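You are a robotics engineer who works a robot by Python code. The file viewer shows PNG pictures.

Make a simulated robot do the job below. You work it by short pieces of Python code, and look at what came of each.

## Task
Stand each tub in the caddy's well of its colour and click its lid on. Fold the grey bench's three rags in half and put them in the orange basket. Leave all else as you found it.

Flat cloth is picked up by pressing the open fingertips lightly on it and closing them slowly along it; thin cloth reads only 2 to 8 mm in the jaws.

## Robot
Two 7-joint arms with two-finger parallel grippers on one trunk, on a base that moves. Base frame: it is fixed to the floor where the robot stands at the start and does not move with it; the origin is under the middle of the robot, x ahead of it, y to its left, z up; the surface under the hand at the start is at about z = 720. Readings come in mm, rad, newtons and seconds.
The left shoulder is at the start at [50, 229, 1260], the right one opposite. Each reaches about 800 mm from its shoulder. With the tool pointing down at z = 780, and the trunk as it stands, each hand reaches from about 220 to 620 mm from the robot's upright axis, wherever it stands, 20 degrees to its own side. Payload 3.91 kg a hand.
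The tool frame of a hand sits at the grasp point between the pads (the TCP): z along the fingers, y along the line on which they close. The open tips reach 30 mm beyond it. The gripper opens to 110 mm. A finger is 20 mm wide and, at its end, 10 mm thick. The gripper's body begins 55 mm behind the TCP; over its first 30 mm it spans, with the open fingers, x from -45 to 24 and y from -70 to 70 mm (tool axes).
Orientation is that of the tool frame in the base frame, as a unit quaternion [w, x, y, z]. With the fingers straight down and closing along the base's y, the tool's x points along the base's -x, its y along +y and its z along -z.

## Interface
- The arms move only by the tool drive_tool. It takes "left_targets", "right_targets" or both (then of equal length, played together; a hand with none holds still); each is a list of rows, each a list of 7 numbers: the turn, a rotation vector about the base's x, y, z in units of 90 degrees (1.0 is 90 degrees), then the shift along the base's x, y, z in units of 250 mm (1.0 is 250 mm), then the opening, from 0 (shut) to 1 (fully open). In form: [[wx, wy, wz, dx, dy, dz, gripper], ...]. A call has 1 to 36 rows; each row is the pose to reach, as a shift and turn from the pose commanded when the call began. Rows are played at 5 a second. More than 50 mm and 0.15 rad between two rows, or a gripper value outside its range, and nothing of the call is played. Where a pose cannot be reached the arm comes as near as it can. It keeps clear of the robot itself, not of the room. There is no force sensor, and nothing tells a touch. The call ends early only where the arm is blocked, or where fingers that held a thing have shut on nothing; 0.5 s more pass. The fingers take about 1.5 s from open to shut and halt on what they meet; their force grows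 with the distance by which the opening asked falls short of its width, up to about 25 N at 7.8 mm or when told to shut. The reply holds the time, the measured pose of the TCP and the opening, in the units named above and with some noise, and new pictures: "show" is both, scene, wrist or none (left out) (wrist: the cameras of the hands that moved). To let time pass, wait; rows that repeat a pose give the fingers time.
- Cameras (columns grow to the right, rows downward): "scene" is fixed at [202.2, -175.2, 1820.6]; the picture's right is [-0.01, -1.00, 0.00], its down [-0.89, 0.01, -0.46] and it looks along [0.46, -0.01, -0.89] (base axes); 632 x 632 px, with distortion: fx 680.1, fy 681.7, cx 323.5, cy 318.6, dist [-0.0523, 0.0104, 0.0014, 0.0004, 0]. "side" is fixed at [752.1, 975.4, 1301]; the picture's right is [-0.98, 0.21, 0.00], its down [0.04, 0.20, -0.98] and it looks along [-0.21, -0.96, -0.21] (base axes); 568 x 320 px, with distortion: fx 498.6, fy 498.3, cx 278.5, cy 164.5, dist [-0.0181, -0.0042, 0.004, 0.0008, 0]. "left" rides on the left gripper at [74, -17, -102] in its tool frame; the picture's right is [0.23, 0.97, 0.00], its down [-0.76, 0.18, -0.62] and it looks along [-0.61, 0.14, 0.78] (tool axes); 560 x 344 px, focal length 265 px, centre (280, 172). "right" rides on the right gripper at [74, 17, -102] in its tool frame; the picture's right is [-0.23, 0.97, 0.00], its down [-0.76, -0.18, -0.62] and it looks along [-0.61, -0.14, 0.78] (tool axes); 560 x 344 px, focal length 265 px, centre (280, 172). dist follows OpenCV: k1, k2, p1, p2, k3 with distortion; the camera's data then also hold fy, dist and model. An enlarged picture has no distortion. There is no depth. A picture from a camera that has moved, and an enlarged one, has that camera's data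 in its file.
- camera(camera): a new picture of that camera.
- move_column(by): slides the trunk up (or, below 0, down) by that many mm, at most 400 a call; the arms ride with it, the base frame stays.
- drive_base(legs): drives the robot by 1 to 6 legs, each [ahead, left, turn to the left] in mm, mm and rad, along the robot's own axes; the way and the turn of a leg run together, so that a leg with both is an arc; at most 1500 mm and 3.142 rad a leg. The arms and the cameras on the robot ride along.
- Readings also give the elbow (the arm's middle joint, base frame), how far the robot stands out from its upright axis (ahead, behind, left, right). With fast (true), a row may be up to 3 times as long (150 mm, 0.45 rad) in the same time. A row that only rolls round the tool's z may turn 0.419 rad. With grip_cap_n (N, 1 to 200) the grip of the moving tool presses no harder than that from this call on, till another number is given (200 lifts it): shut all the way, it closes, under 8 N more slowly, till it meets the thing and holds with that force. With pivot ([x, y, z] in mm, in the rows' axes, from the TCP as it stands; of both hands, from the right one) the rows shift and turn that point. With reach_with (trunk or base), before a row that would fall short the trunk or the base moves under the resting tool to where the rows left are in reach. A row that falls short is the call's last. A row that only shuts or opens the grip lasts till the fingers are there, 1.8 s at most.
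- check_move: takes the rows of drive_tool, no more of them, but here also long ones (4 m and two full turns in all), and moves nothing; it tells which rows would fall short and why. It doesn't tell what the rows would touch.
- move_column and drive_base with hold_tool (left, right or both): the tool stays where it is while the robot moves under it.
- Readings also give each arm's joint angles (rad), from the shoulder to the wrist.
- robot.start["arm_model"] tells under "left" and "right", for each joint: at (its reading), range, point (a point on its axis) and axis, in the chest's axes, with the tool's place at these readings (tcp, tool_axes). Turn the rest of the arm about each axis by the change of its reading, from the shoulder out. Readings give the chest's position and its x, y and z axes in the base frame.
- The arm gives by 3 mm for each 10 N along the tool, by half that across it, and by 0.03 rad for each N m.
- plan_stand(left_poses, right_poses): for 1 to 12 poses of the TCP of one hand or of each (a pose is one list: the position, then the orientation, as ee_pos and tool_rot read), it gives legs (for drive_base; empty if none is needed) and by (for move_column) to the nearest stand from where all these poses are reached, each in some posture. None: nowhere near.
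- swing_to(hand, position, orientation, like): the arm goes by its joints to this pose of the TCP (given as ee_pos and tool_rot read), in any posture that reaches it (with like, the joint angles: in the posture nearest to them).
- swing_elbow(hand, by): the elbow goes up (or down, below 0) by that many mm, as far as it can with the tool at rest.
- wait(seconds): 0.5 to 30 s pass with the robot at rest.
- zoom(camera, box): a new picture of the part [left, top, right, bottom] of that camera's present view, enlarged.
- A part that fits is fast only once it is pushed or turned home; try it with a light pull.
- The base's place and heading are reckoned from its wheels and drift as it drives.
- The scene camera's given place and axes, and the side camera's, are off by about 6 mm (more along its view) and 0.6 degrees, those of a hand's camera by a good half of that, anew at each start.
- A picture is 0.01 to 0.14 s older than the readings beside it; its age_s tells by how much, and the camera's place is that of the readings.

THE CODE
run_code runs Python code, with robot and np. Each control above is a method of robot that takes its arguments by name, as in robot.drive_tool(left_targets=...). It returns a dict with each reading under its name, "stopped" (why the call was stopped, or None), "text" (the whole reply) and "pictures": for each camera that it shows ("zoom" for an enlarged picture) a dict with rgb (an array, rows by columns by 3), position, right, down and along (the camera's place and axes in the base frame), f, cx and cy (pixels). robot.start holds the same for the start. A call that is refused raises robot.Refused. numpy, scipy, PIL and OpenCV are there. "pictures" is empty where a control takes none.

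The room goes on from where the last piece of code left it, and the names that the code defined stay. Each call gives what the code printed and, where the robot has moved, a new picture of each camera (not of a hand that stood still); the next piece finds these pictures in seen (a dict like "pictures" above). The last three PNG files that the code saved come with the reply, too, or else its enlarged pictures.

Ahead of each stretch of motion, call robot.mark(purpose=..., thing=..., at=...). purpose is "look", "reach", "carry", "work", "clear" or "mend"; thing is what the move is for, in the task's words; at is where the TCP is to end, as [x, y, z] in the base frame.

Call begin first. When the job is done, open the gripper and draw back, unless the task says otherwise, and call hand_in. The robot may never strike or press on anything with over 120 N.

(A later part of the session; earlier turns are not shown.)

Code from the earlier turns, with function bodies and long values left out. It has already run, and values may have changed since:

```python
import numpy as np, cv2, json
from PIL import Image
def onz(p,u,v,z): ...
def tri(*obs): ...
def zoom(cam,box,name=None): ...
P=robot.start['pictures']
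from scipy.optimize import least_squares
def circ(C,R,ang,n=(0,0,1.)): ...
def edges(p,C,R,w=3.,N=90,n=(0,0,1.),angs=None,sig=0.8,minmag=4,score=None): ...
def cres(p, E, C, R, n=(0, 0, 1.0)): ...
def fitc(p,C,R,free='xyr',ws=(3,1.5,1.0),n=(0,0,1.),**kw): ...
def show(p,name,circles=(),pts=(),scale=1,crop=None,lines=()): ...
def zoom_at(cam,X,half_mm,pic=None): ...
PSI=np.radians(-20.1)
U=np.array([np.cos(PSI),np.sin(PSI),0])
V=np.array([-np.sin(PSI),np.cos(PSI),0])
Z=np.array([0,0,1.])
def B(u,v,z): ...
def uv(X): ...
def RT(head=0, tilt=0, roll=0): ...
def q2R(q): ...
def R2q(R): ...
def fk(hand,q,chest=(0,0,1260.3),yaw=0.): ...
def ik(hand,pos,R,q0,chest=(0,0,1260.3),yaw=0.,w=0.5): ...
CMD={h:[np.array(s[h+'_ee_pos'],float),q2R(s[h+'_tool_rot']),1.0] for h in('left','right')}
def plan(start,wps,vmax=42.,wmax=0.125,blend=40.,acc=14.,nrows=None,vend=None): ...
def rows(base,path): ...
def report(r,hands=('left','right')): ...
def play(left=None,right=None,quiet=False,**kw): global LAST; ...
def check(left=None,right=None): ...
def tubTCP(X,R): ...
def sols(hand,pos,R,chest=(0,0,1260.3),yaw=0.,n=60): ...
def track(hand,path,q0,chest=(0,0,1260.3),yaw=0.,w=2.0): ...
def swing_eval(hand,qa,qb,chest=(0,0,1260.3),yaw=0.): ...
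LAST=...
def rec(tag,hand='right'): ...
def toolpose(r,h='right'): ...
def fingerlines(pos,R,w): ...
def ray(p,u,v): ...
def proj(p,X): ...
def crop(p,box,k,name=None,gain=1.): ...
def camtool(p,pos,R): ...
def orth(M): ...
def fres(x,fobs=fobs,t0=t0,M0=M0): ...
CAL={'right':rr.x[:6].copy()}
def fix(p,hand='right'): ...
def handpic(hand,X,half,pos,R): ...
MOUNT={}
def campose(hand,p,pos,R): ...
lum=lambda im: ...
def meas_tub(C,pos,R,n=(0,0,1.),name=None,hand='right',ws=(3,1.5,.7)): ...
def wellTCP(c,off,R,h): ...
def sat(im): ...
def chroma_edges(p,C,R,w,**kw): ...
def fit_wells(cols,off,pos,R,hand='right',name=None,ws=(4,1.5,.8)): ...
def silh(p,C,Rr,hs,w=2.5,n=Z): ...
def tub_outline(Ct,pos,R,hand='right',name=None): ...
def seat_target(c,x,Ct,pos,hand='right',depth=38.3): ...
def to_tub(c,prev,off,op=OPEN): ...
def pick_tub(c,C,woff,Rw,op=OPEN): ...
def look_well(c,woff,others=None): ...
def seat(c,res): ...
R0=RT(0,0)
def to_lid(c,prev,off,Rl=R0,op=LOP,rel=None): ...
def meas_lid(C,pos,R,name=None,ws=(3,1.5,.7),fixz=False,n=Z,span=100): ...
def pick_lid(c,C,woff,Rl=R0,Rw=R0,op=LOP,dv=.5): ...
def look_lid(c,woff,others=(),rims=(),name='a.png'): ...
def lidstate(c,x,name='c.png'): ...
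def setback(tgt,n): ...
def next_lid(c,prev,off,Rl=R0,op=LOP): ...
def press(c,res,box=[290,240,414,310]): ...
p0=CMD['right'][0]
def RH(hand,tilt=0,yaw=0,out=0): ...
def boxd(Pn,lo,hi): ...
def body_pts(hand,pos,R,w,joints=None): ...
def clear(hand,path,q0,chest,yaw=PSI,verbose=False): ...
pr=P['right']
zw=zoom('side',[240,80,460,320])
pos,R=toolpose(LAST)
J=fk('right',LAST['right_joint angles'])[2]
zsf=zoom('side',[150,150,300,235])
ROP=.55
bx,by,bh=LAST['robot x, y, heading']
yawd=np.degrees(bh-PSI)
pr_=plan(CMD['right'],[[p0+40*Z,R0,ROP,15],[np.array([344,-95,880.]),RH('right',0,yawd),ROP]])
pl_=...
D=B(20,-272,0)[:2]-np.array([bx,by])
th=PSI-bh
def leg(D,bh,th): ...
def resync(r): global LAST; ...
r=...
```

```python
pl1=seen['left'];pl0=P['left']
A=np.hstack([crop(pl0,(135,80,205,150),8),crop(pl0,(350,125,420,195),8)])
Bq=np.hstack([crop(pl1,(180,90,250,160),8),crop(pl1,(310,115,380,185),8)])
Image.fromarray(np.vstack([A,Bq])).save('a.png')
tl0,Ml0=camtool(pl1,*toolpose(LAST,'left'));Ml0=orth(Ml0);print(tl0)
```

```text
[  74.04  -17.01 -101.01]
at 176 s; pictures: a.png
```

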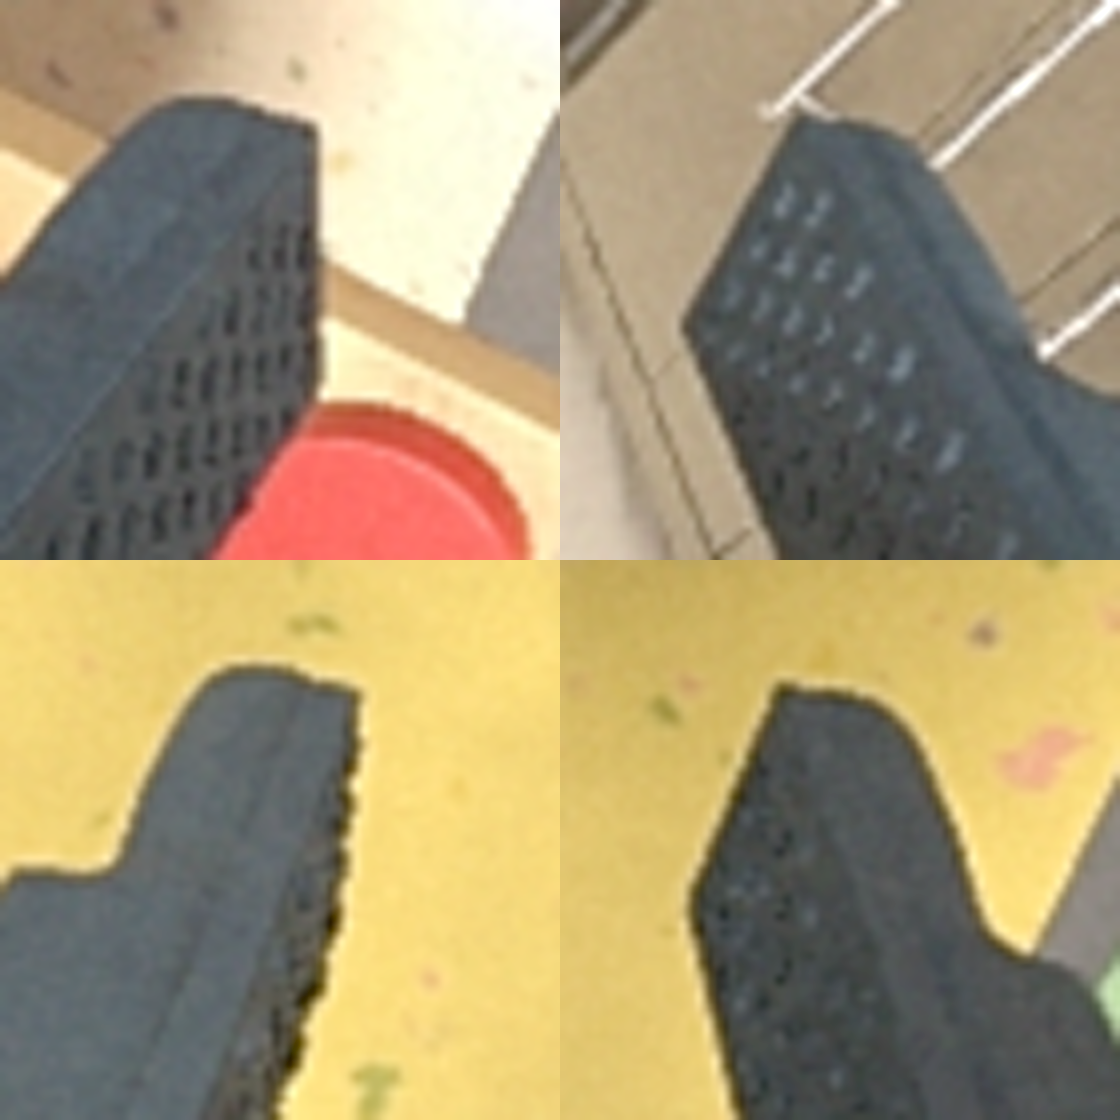

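```python
fl=[(110.1,1,-1,174.3,95.4),(110.1,-1,-1,174.8,128.6),(110.1,1,1,379.8,138.6),(110.1,-1,1,364.8,165.2),(59.4,1,-1,224.7,105.9),(59.4,1,1,336.9,129.8),(59.4,-1,1,325.7,157.4)]
rl=least_squares(lambda y:fres(np.r_[y,9.48,.74,28.26],fl,tl0,Ml0),np.zeros(6));print(rl.x,rl.fun[:14])
CAL['left']=rl.x;MOUNT['left']=(tl0,Ml0)
def hpic(hand,box=None):
    p=robot.camera(camera=hand)['pictures'][hand] if box is None else zoom(hand,box)
    return campose(hand,p,*toolpose(LAST,hand))
def ortho(p,z,ur,vr,k=2):
    us=np.arange(ur[1],ur[0],-1/k);vs=np.arange(vr[1],vr[0],-1/k)
    uu,vv=np.meshgrid(us,vs,indexing='ij');X=uu.reshape(-1,1)*U+vv.reshape(-1,1)*V+z*Z
    c=(X-p['position'])@np.stack([p['right'],p['down'],p['along']],1)
    x_=c[:,0]/c[:,2];y_=c[:,1]/c[:,2]
    if 'dist' in p:
        k1,k2,p1,p2,_=p['dist'];r2=x_*x_+y_*y_;d=1+k1*r2+k2*r2*r2
        x_,y_=x_*d+2*p1*x_*y_+p2*(r2+2*x_*x_),y_*d+p1*(r2+2*y_*y_)+2*p2*x_*y_
    mx=p['f']*x_+p['cx']-.5;my=p.get('fy',p['f'])*y_+p['cy']-.5;mx[c[:,2]<=0]=-1e4
    return cv2.remap(p['rgb'],mx.reshape(uu.shape).astype(np.float32),my.reshape(uu.shape).astype(np.float32),cv2.INTER_LINEAR)
def grid(im,ur,vr,k=2,step=50):
    im=im.copy()
    for u_ in range(int(np.ceil(ur[0]/step)*step),int(ur[1]),step):
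        y_=int((ur[1]-u_)*k);cv2.line(im,(0,y_),(14,y_),(0,255,255),1);cv2.putText(im,str(u_),(16,y_+4),0,.4,(0,255,255),1)
    for v_ in range(int(np.ceil(vr[0]/step)*step),int(vr[1]),step):
        x_=int((vr[1]-v_)*k);cv2.line(im,(x_,0),(x_,14),(0,255,255),1);cv2.putText(im,str(v_),(x_-16,26),0,.4,(0,255,255),1)
    return im
ur,vr=(210,540),(-430,-120)
HP={h:hpic(h) for h in('left','right')}
Image.fromarray(np.hstack([grid(ortho(HP[h],724,ur,vr),ur,vr) for h in('left','right')])).save('a.png')
def corner(p,u_,v_,w=4):
    g=cv2.cvtColor(p['rgb'],cv2.COLOR_RGB2GRAY);c=cv2.cornerSubPix(g,np.array([[[u_,v_]]],np.float32),(w,w),(-1,-1),(3,40,.01));return c[0,0]
for h,pts in(('left',[(148,4),(416,69),(436,70)]),('right',[(407,2),(138,69),(131,75)])):
    for pp in pts: print(h,pp,corner(HP[h],*pp,3),[uv(onz(HP[h],*corner(HP[h],*pp,3),z_)) for z_ in(722,726)])
```

```text
[ 0.19 -0.12  2.52  0.1   0.    0.12] [-0.49  0.4  -0.35 -1.35 -0.64  0.48  1.65 -0.42  1.06  1.07 -0.1  -0.16
 -1.08 -0.17]
left (148, 4) [147.5    4.01] [array([ 247.14, -153.8 ,  722.  ]), array([ 248.69, -153.  ,  726.  ])]
left (416, 69) [416.17  68.6 ] [array([ 491.37, -151.86,  722.  ]), array([ 489.11, -151.09,  726.  ])]
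left (436, 70) [435.38  70.39] [array([ 510.15, -149.32,  722.  ]), array([ 507.6 , -148.59,  726.  ])]
right (407, 2) [406.4    0.87] [array([ 251.14, -383.58,  722.  ]), array([ 252.62, -384.36,  726.  ])]
right (138, 69) [137.61  69.69] [array([ 494.46, -386.37,  722.  ]), array([ 492.12, -387.1 ,  726.  ])]
right (131, 75) [129.17  74.8 ] [array([ 504.95, -384.  ,  722.  ]), array([ 502.45, -384.78,  726.  ])]
at 176 s; pictures: a.png
```

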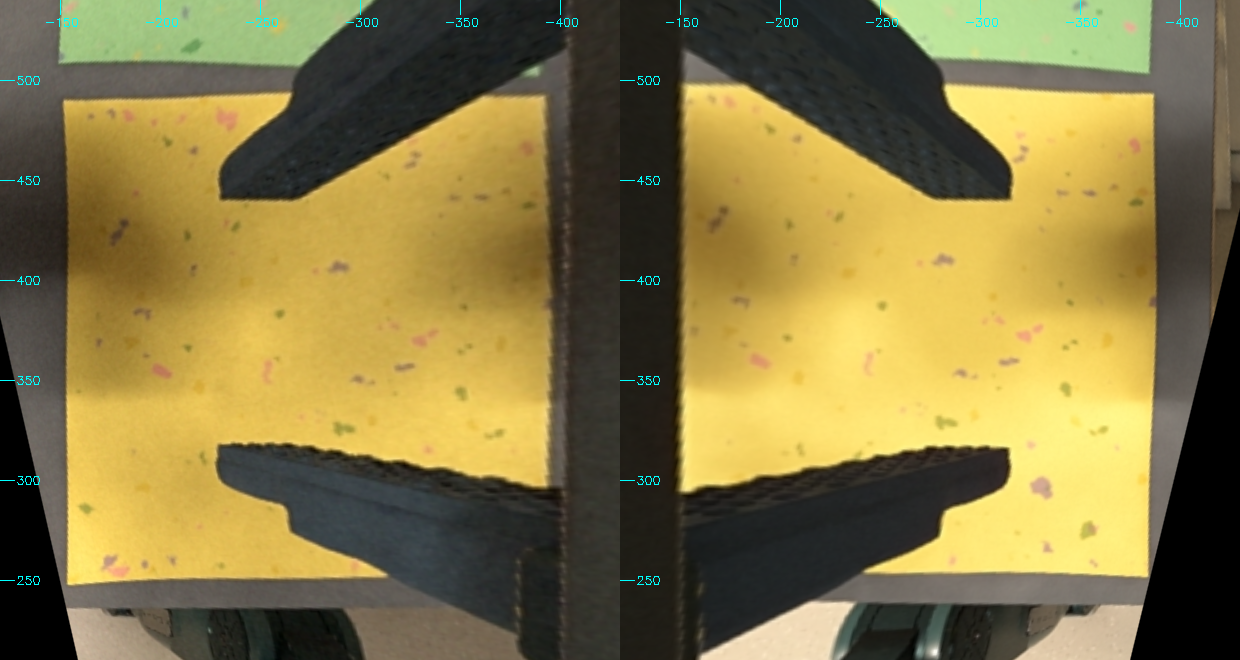

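```python
PIN={'left':B(370,-178,756.5),'right':B(373,-362,756.5)}
robot.mark(purpose='reach',thing='yellow rag, at both ends of its middle line',at=list(map(float,PIN['right'])))
pp={h:plan(CMD[h],[[PIN[h]+30*Z,RH(h),ROP,15],[PIN[h],RH(h),ROP]],vend=6,nrows=9) for h in PIN}
print([round(a[0][2],1) for a in pp['left']])
r=play(**pp,show='none')
zs=zoom('side',[290,205,400,267]);show(zs,'a.png',scale=2)
HP={h:hpic(h) for h in('left','right')}
Image.fromarray(np.hstack([grid(ortho(HP[h],725.5,ur,vr),ur,vr) for h in('left','right')])).save('b.png')
```

```text
[np.float64(873.5), np.float64(857.4), np.float64(831.9), np.float64(809.2), np.float64(790.6), np.float64(776.0), np.float64(765.4), np.float64(758.9), np.float64(756.5)]
left uvz [ 369.81 -178.05  756.9 ] err [-0.19  0.01  0.4 ] rot err deg [-0.16  0.03 -0.1 ] w 59.4 q [ 1.15  0.38 -2.11  1.59  1.07 -0.94 -0.08] elbow [ 334.55   57.69 1132.  ]
right uvz [ 372.49 -362.57  756.2 ] err [-0.68 -0.36 -0.3 ] rot err deg [-0.09 -0.07 -0.1 ] w 59.7 q [ 1.19  0.35 -2.16  1.57  1.1  -0.9  -0.07] elbow [ 337.34 -590.11 1139.9 ]
t 178.0 stopped None chest [-75.3, -258.5, 1261.6]
at 178 s; pictures: scene, right, left, side, a.png, b.png
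```

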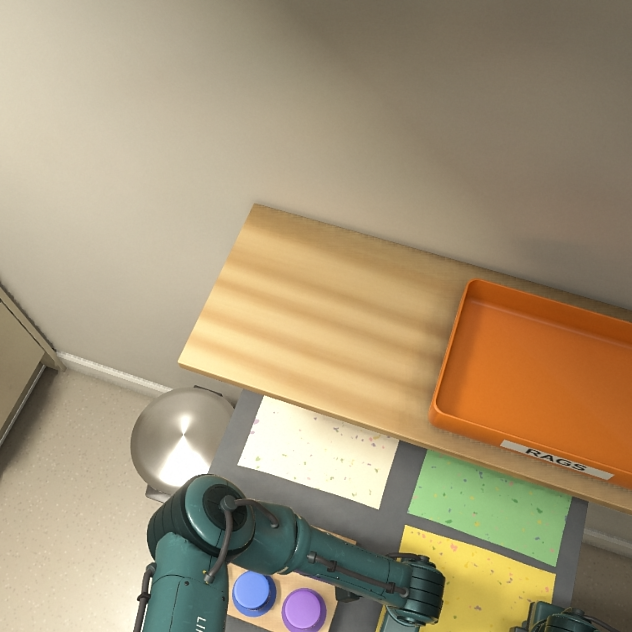

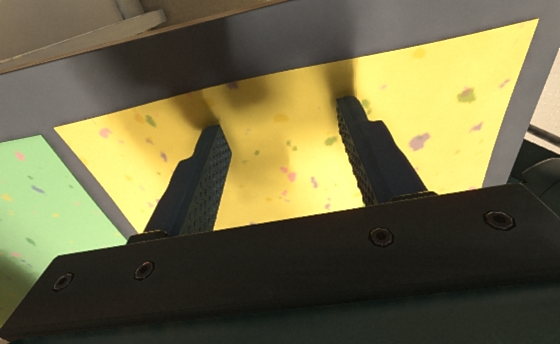

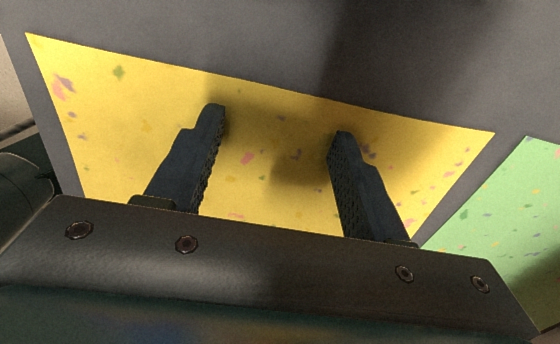

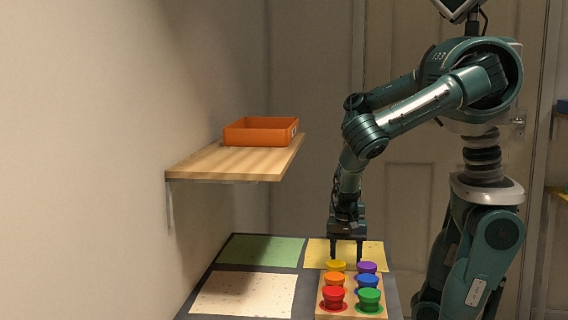

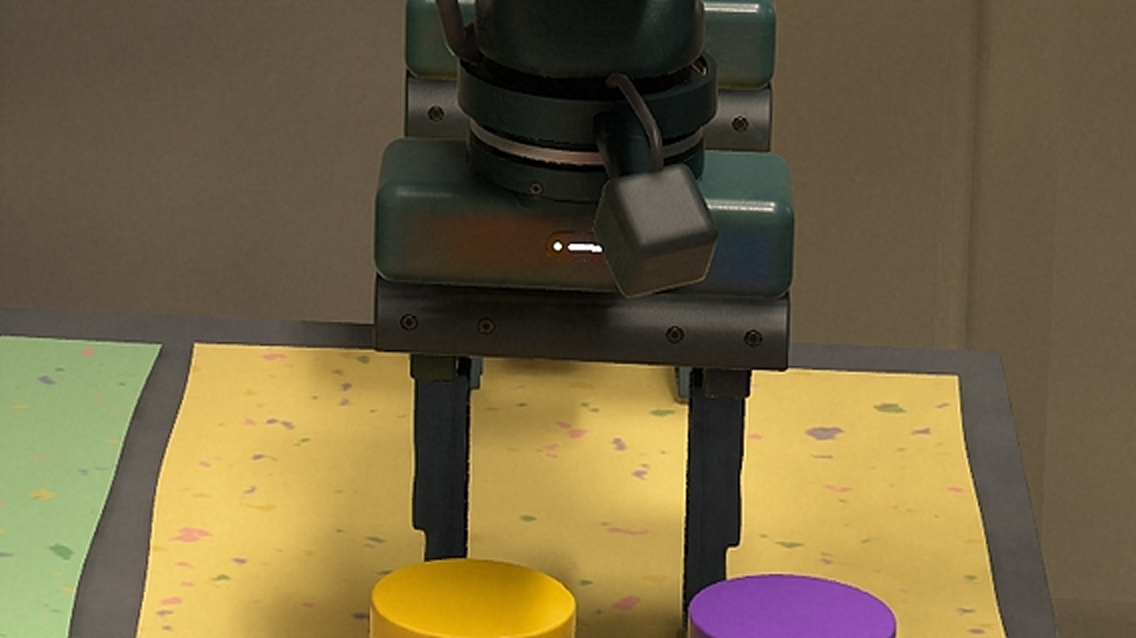

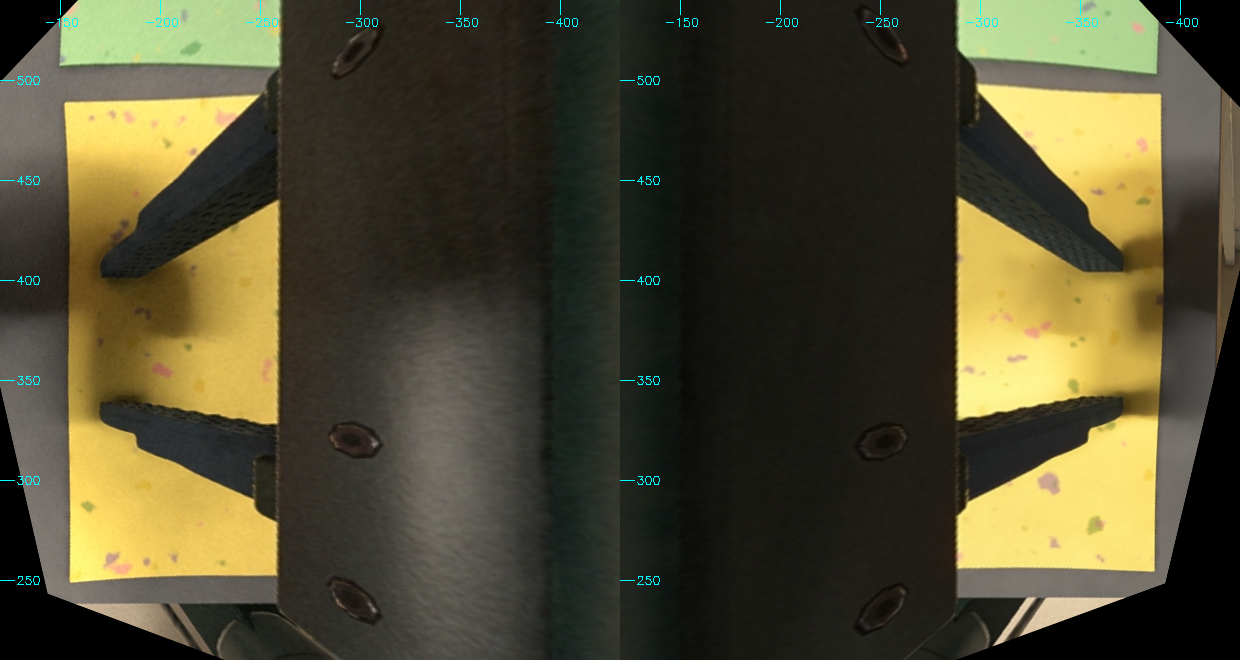

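```python
PIN={'left':B(370,-178,753),'right':B(373.5,-363.5,753)}
r=play(**{h:[[PIN[h],RH(h),ROP]] for h in PIN},show='none')
```

```text
left uvz [ 370.1  -177.95  754.8 ] err [0.11 0.01 1.8 ] rot err deg [-0.16  0.03 -0.1 ] w 59.7 q [ 1.14  0.38 -2.11  1.58  1.07 -0.93 -0.08] elbow [ 334.06   56.12 1129.9 ]
right uvz [ 373.17 -363.28  754.  ] err [-0.23  0.32  1.  ] rot err deg [-0.03 -0.16 -0.1 ] w 59.7 q [ 1.18  0.35 -2.16  1.56  1.1  -0.9  -0.08] elbow [ 336.91 -589.21 1138.8 ]
t 178.5 stopped None chest [-76.1, -258.1, 1261.7]
at 179 s; pictures: scene, side
```

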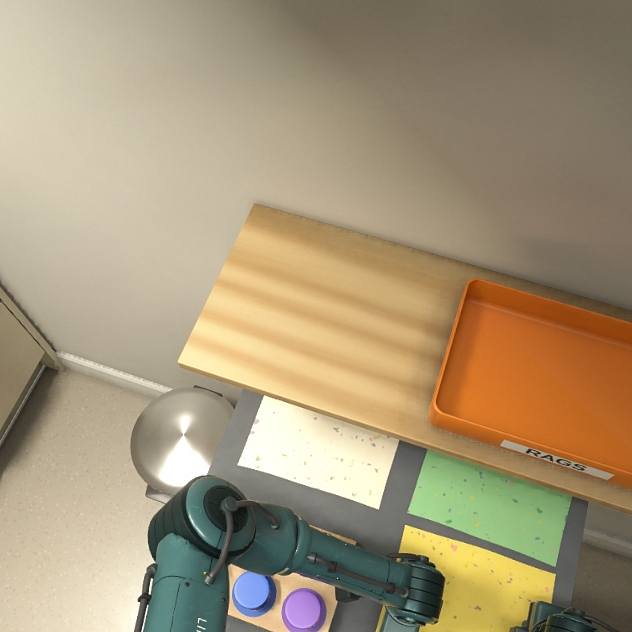

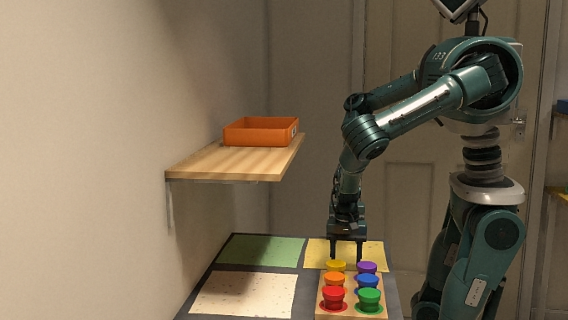

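```python
PIN={'left':B(370,-178,752.7),'right':B(373.5,-363.5,751.9)}
robot.mark(purpose='work',thing='yellow rag, pinched up along its middle line',at=list(map(float,PIN['right'])))
r=play(**{h:[[PIN[h],RH(h),w/110] for w in(56,51,46,41,36)] for h in PIN},show='none')
def views(z=725.5,ur=(210,540),vr=(-430,-120),box=[290,205,400,267]):
    global HP
    HP={h:hpic(h) for h in('left','right')}
    Image.fromarray(np.hstack([grid(ortho(HP[h],z,ur,vr),ur,vr) for h in('left','right')])).save('b.png')
    show(zoom('side',box),'a.png',scale=2)
    Image.fromarray(np.hstack([HP[h]['rgb'] for h in('left','right')])).save('c.png')
views(box=[290,225,400,287])
```

```text
left uvz [ 369.65 -179.07  754.6 ] err [-0.69 -0.89  1.9 ] rot err deg [ 0.    0.   -0.26] w 35.4 q [ 1.14  0.37 -2.11  1.58  1.06 -0.94 -0.08] elbow [ 334.15   55.3  1129.9 ]
right uvz [ 373.43 -363.4   754.  ] err [-0.03  0.12  2.1 ] rot err deg [ 0.32 -0.06 -0.1 ] w 36.0 q [ 1.18  0.35 -2.16  1.56  1.11 -0.89 -0.09] elbow [ 336.37 -590.36 1138.9 ]
t 179.8 stopped None chest [-76.1, -258.2, 1261.5]
at 180 s; pictures: scene, right, left, side, b.png, a.png, c.png
```

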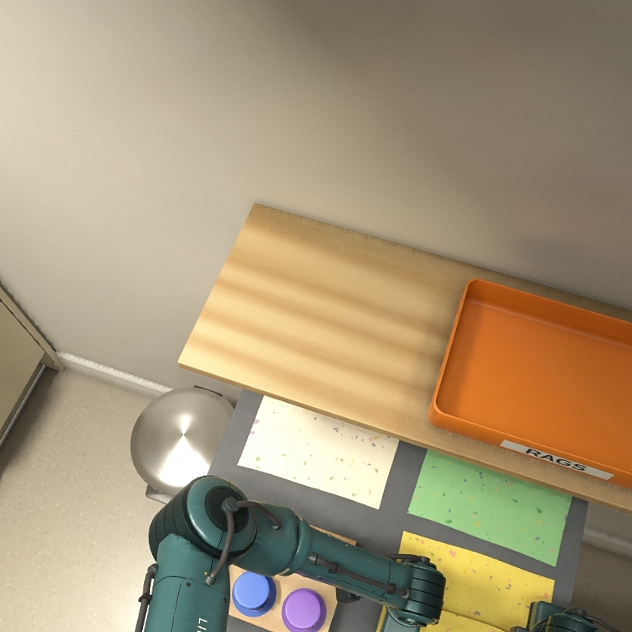

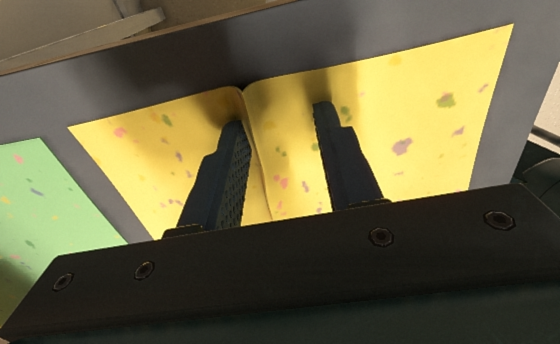

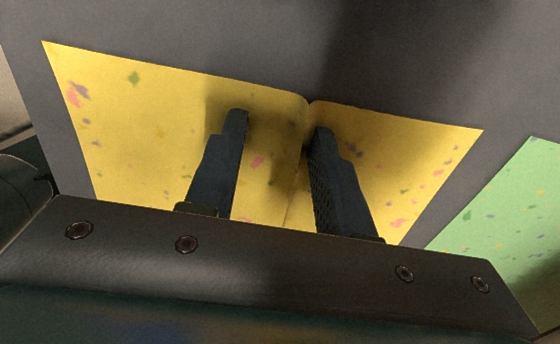

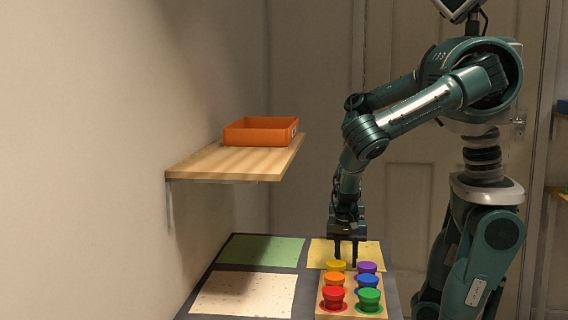

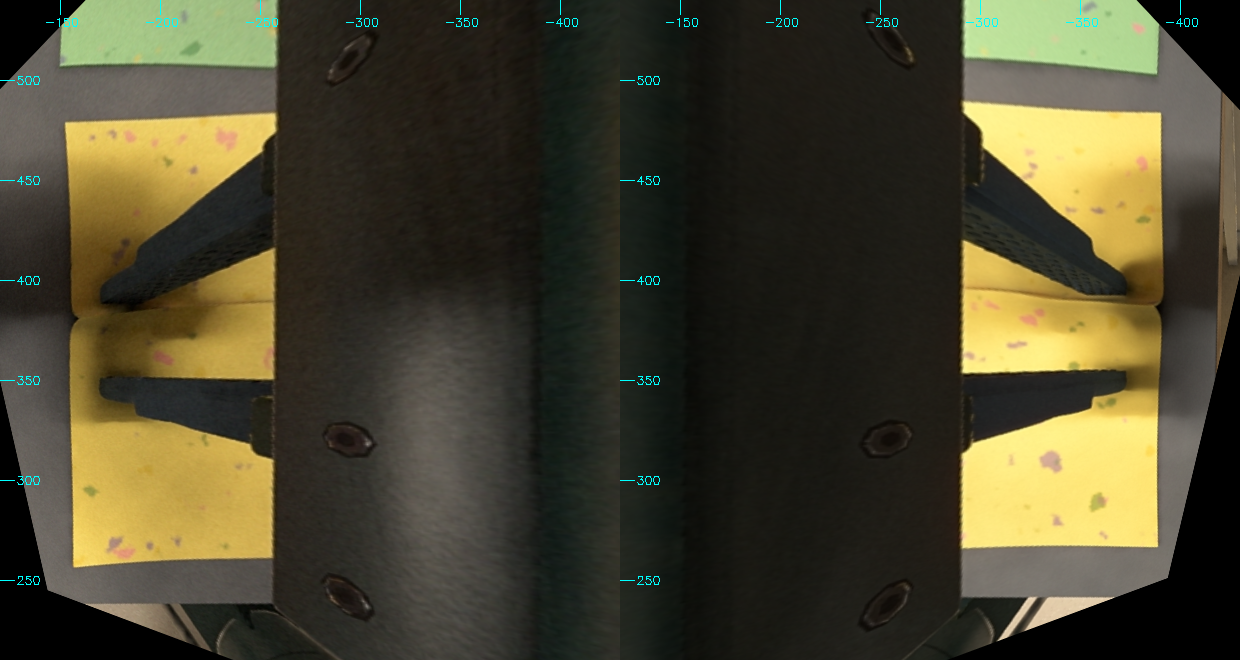

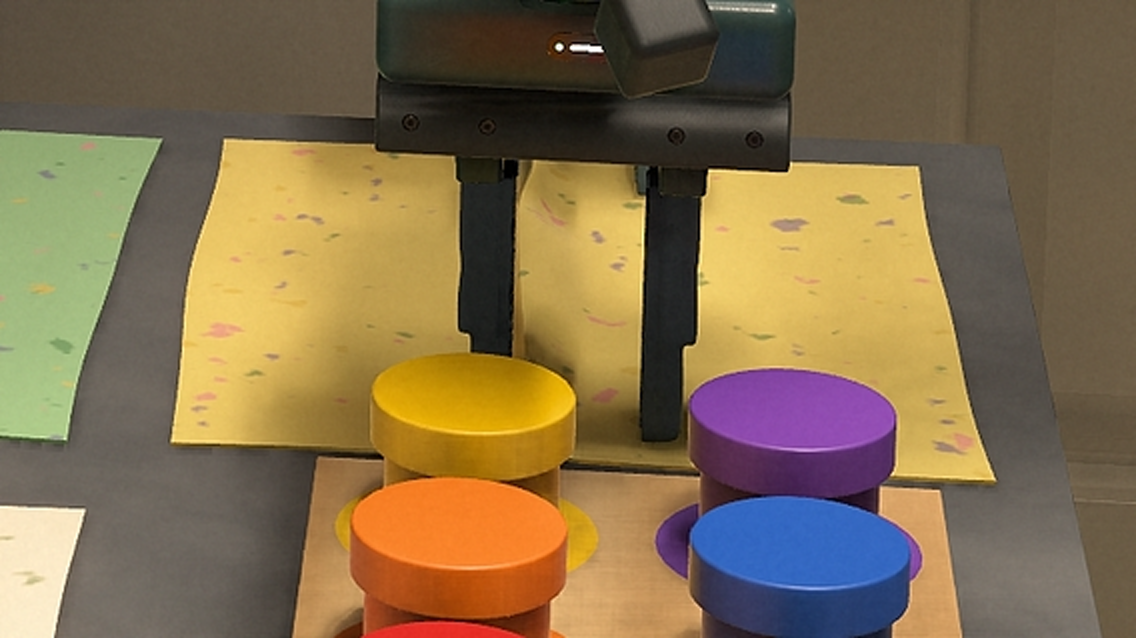

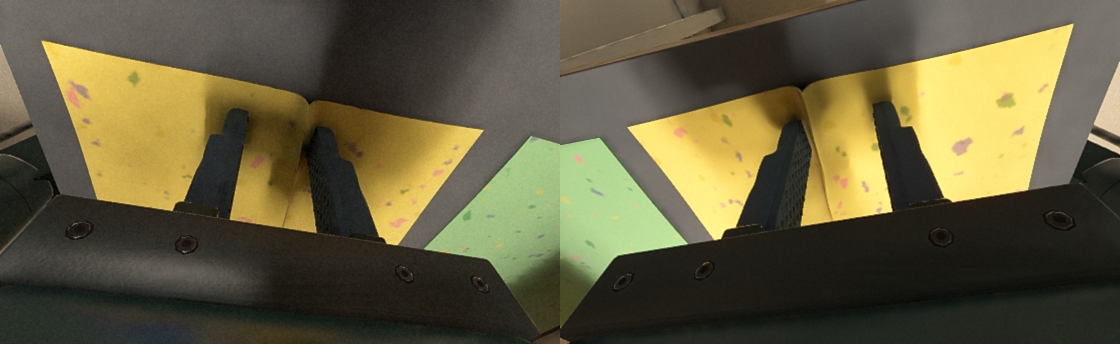

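```python
r=play(**{h:[[PIN[h],RH(h),w/110] for w in(31,26,21,16,12,0)] for h in PIN},show='none')
views(box=[290,225,400,287])
```

```text
left uvz [ 369.77 -178.81  754.6 ] err [-0.49 -0.69  1.9 ] rot err deg [-0.32  0.06 -0.1 ] w 3.9 q [ 1.14  0.38 -2.1   1.58  1.06 -0.93 -0.08] elbow [ 334.06   56.12 1129.8 ]
right uvz [ 373.75 -363.39  754.  ] err [0.27 0.02 2.1 ] rot err deg [-0.22 -0.29 -0.01] w 3.6 q [ 1.18  0.35 -2.16  1.56  1.1  -0.9  -0.08] elbow [ 336.97 -589.08 1137.9 ]
t 187.1 stopped None chest [-76.0, -258.3, 1261.5]
at 187 s; pictures: scene, right, left, side, b.png, a.png, c.png
```

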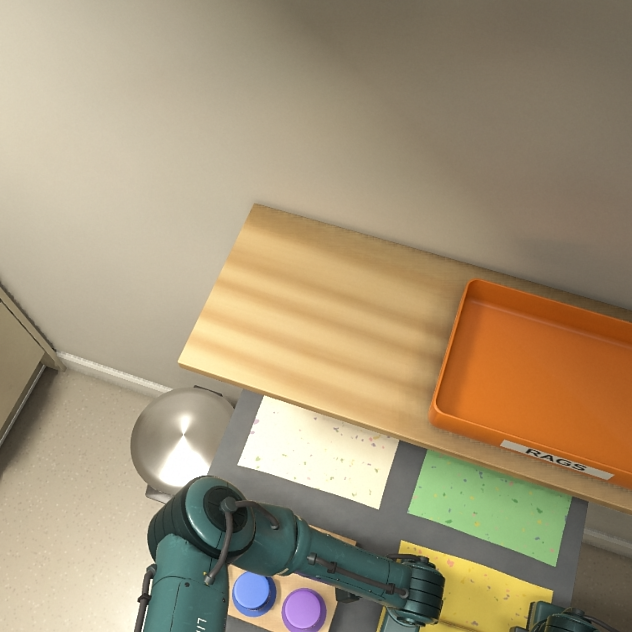

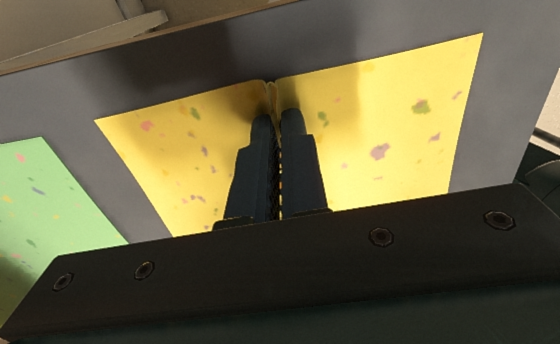

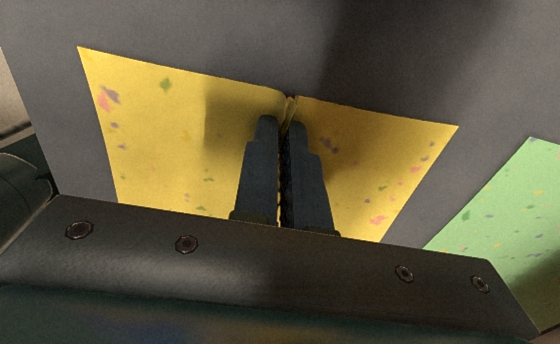

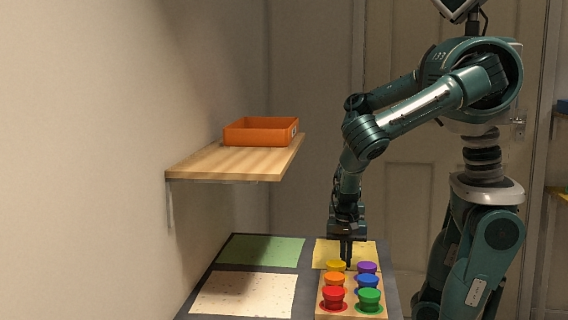

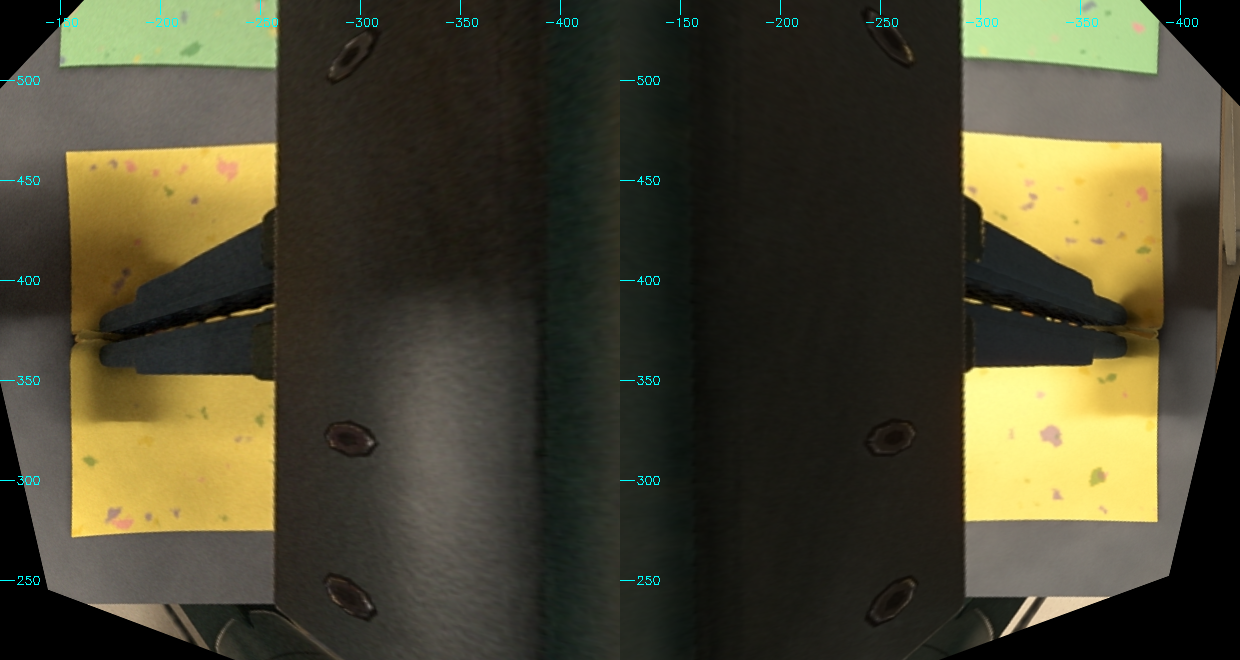

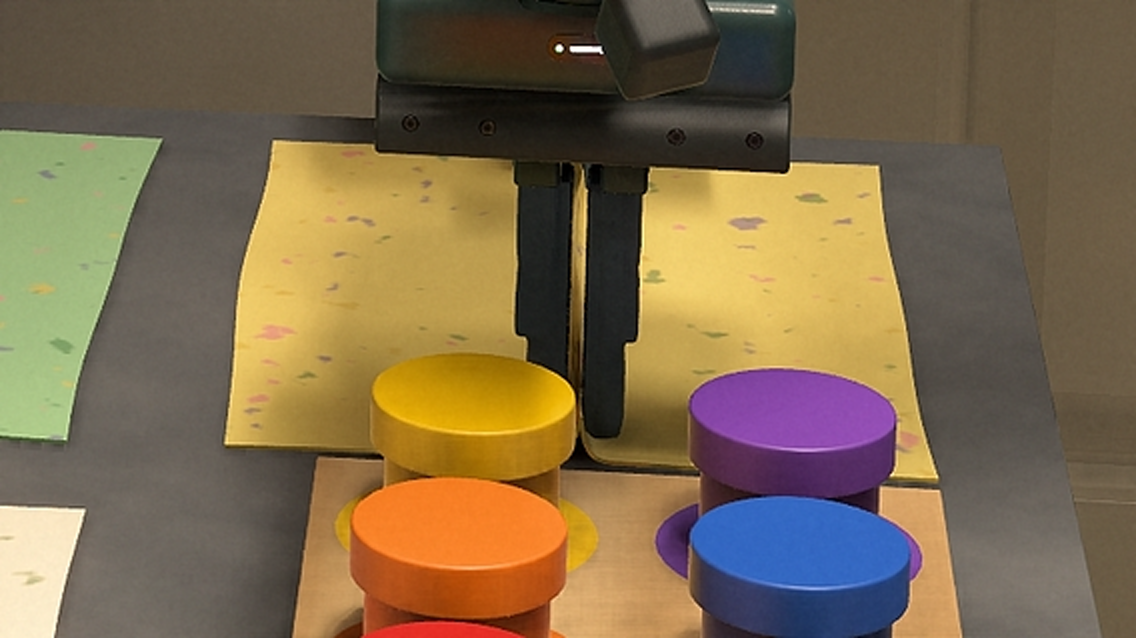

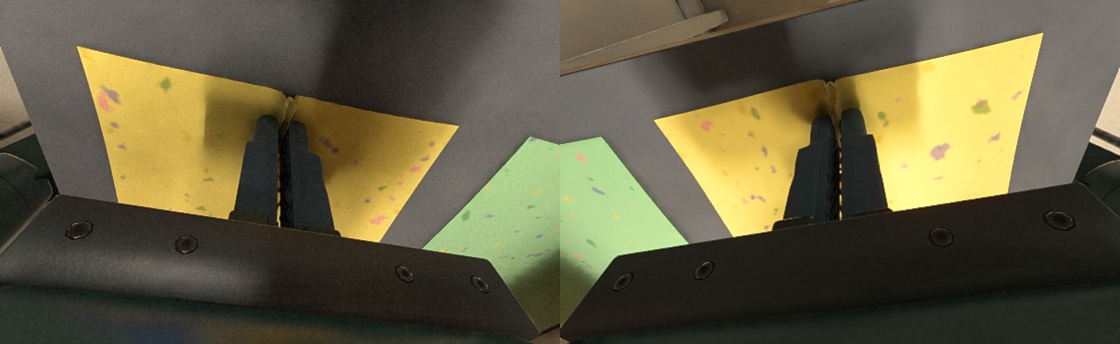

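```python
UP={'left':B(370,-179,890),'right':B(373.5,-362.5,890)}
robot.mark(purpose='work',thing='yellow rag, lifted by its middle line so that it folds in half',at=list(map(float,UP['right'])))
pp={h:plan(CMD[h],[[UP[h],RH(h),0]],vmax=20,acc=7,nrows=10) for h in UP}
r=play(**pp,show='none')
views(box=[280,185,420,264])
```

```text
left uvz [ 369.61 -178.66  889.6 ] err [-0.25  0.45 -0.4 ] rot err deg [-0.19 -0.13 -0.26] w 3.6 q [ 1.42  0.5  -2.02  1.95  1.22 -1.15 -0.02] elbow [ 345.28   92.39 1208.9 ]
right uvz [ 373.3  -363.34  890.3 ] err [-0.48 -0.72  0.3 ] rot err deg [-0.03 -0.16  0.15] w 3.6 q [ 1.47  0.48 -2.07  1.93  1.26 -1.1  -0.03] elbow [ 345.73 -627.29 1220.9 ]
t 189.5 stopped None chest [-75.4, -258.5, 1260.3]
at 190 s; pictures: scene, right, left, side, b.png, a.png, c.png
```

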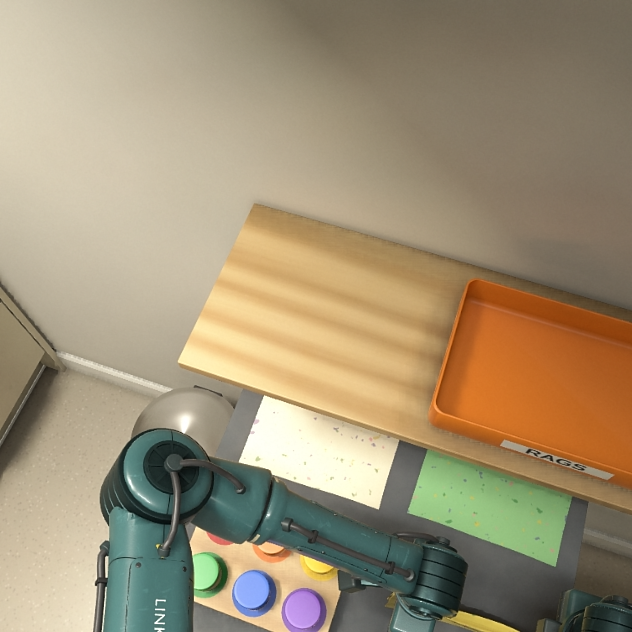

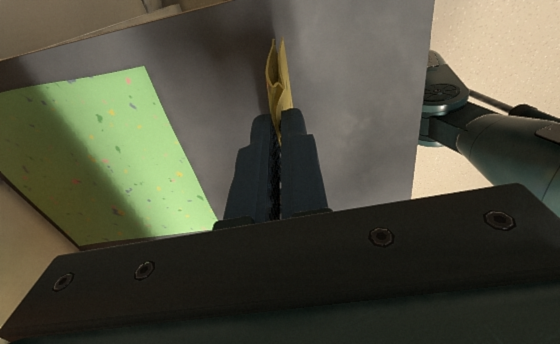

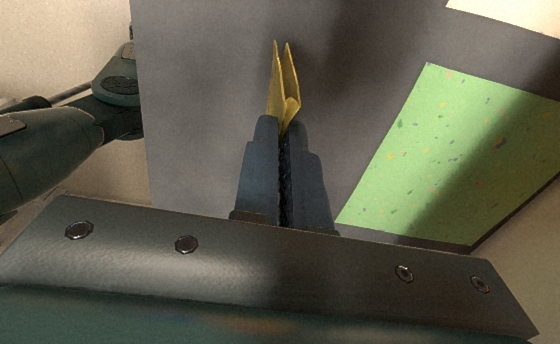

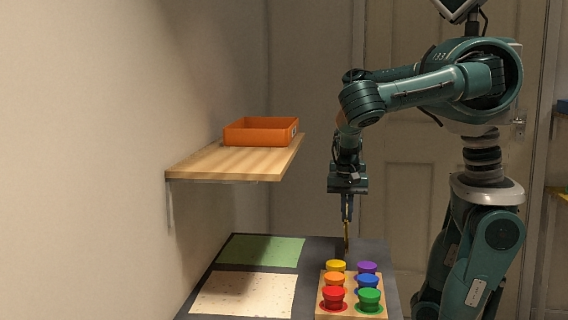

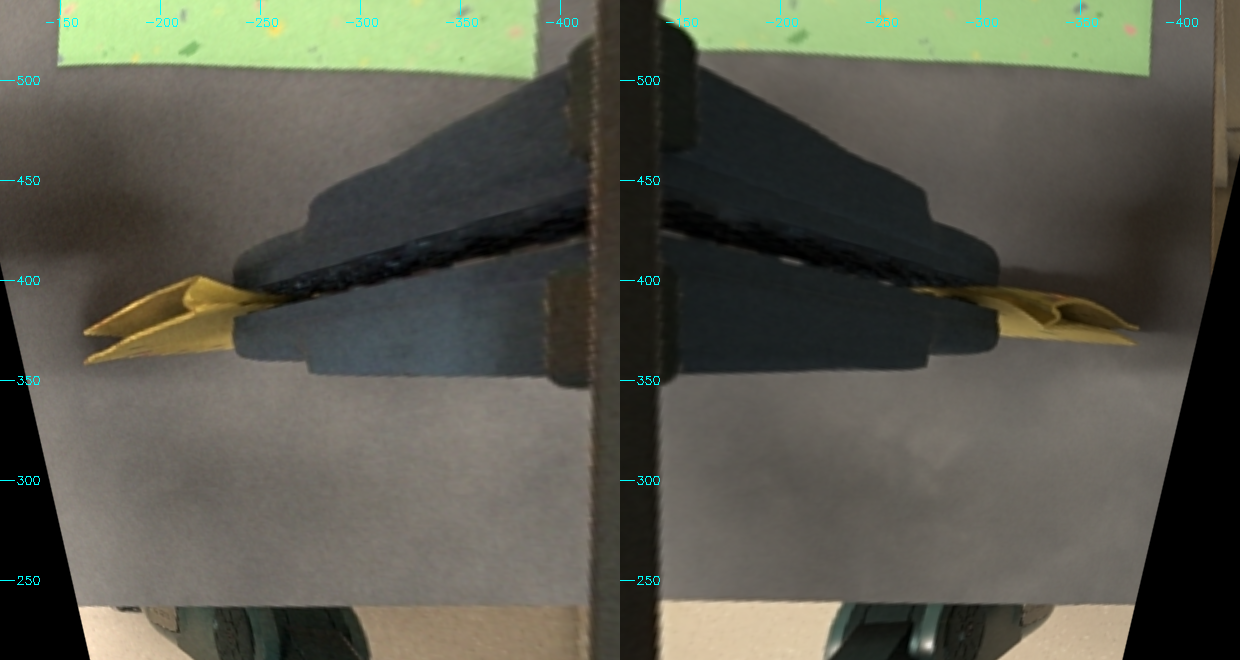

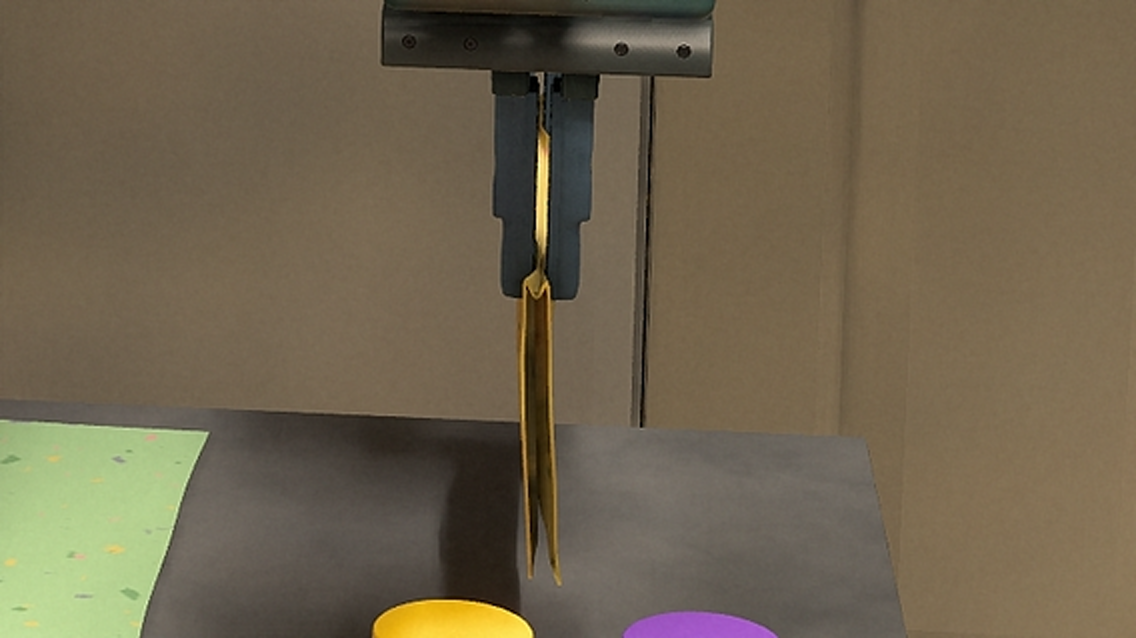

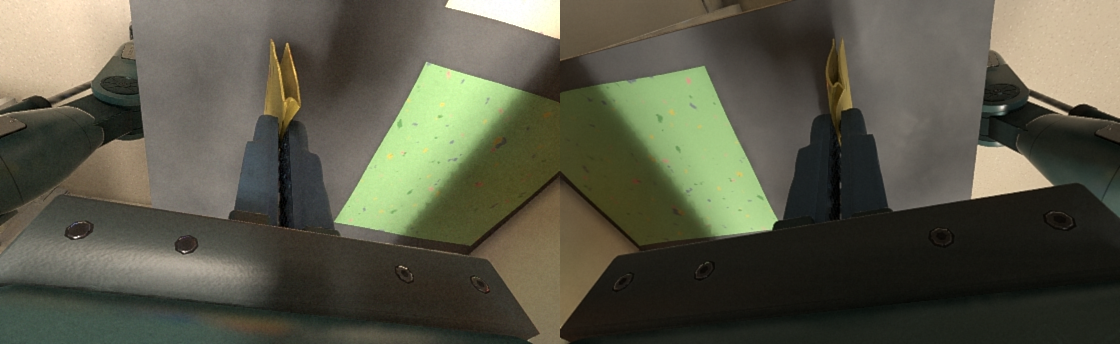

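```python
HOFF={'left':B(0,91.75,0),'right':B(3.5,-91.75,0)}
def two(wps,grip=0.,**kw):
    """wps: (u,v,z,tilt[,blend[,grip]]) of the hands' mid point; same timing for both hands"""
    out={}
    for h in('left','right'):
        W=[[B(*w[:3])+HOFF[h],RH(h,w[3]),(w[5] if len(w)>5 else grip),(w[4] if len(w)>4 else 40.)] for w in wps]
        out[h]=plan(CMD[h],W,**kw)
        kw=dict(kw,nrows=len(out[h]))
    return out
vb=-266
pp=two([(395,vb,1080,20,80),(435,vb,1285,38,60),(640,vb,1275,28)],vmax=36,acc=9,vend=7)
print(len(pp['left']),check(**pp))
ch=np.array(LAST['chest position'])
for h in pp: print(clear(h,pp[h],LAST[h+'_joint angles'],ch))
print([tuple(uv(a[0]).round()[[0,2]]) for a in pp['left']])
```

```text
22 every row is in reach
({}, np.float64(0.0), array([0.84, 0.71, 0.56, 0.25, 1.34, 0.45, 2.28]), array([ 1.96,  0.31, -1.63,  1.15,  1.52, -1.46, -0.72]), array([ 347.,   36., 1374.]))
({}, np.float64(0.0), array([0.79, 0.69, 0.5 , 0.27, 1.3 , 0.5 , 2.27]), array([ 1.99,  0.28, -1.68,  1.12,  1.56, -1.43, -0.73]), array([ 346., -566., 1381.]))
[(np.float64(371.0), np.float64(896.0)), (np.float64(373.0), np.float64(910.0)), (np.float64(376.0), np.float64(933.0)), (np.float64(380.0), np.float64(965.0)), (np.float64(384.0), np.float64(998.0)), (np.float64(389.0), np.float64(1032.0)), (np.float64(394.0), np.float64(1066.0)), (np.float64(400.0), np.float64(1100.0)), (np.float64(406.0), np.float64(1133.0)), (np.float64(412.0), np.float64(1167.0)), (np.float64(418.0), np.float64(1200.0)), (np.float64(425.0), np.float64(1234.0)), (np.float64(438.0), np.float64(1260.0)), (np.float64(458.0), np.float64(1276.0)), (np.float64(486.0), np.float64(1282.0)), (np.float64(520.0), np.float64(1281.0)), (np.float64(554.0), np.float64(1279.0)), (np.float64(584.0), np.float64(1278.0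)), (np.float64(608.0), np.float64(1277.0)), (np.float64(625.0), np.float64(1276.0)), (np.float64(636.0), np.float64(1275.0)), (np.float64(640.0), np.float64(1275.0))]
at 190 s; pictures: scene, side
```

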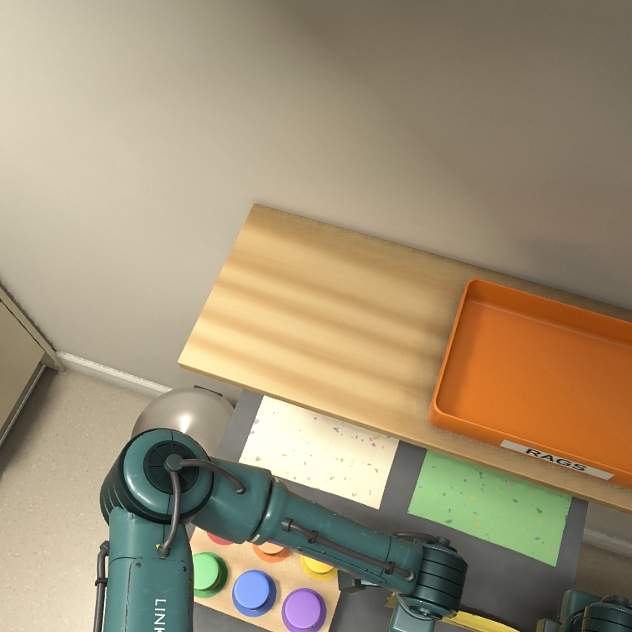

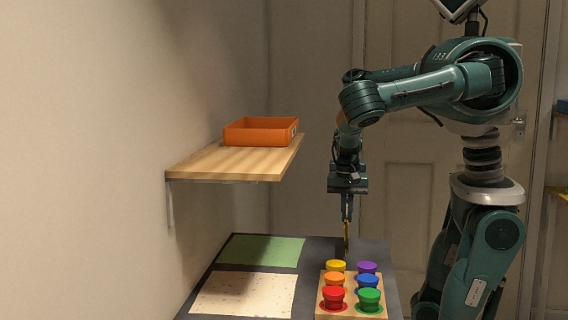

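```python
robot.mark(purpose='carry',thing='folded yellow rag into the orange basket',at=list(map(float,B(580,vb,1110)+HOFF['right'])))
r=play(**pp,show='none')
views(z=1124,ur=(480,780),vr=(-440,-90),box=[195,55,355,145])
```

```text
left uvz [ 639.83 -174.76 1274.5 ] err [-0.34 -0.42 -0.5 ] rot err deg [-0.18 -0.14  0.17] w 3.6 q [ 1.96  0.32 -1.62  1.17  1.51 -1.46 -0.71] elbow [ 348.53   37.24 1373.  ]
right uvz [ 643.61 -358.24 1274.7 ] err [-0.06 -0.49 -0.3 ] rot err deg [-0.04 -0.15  0.3 ] w 3.6 q [ 1.98  0.28 -1.68  1.11  1.56 -1.42 -0.74] elbow [ 345.46 -565.74 1380.9 ]
t 195.1 stopped None chest [-75.3, -258.5, 1260.6]
at 196 s; pictures: scene, right, left, side, b.png, a.png, c.png
```

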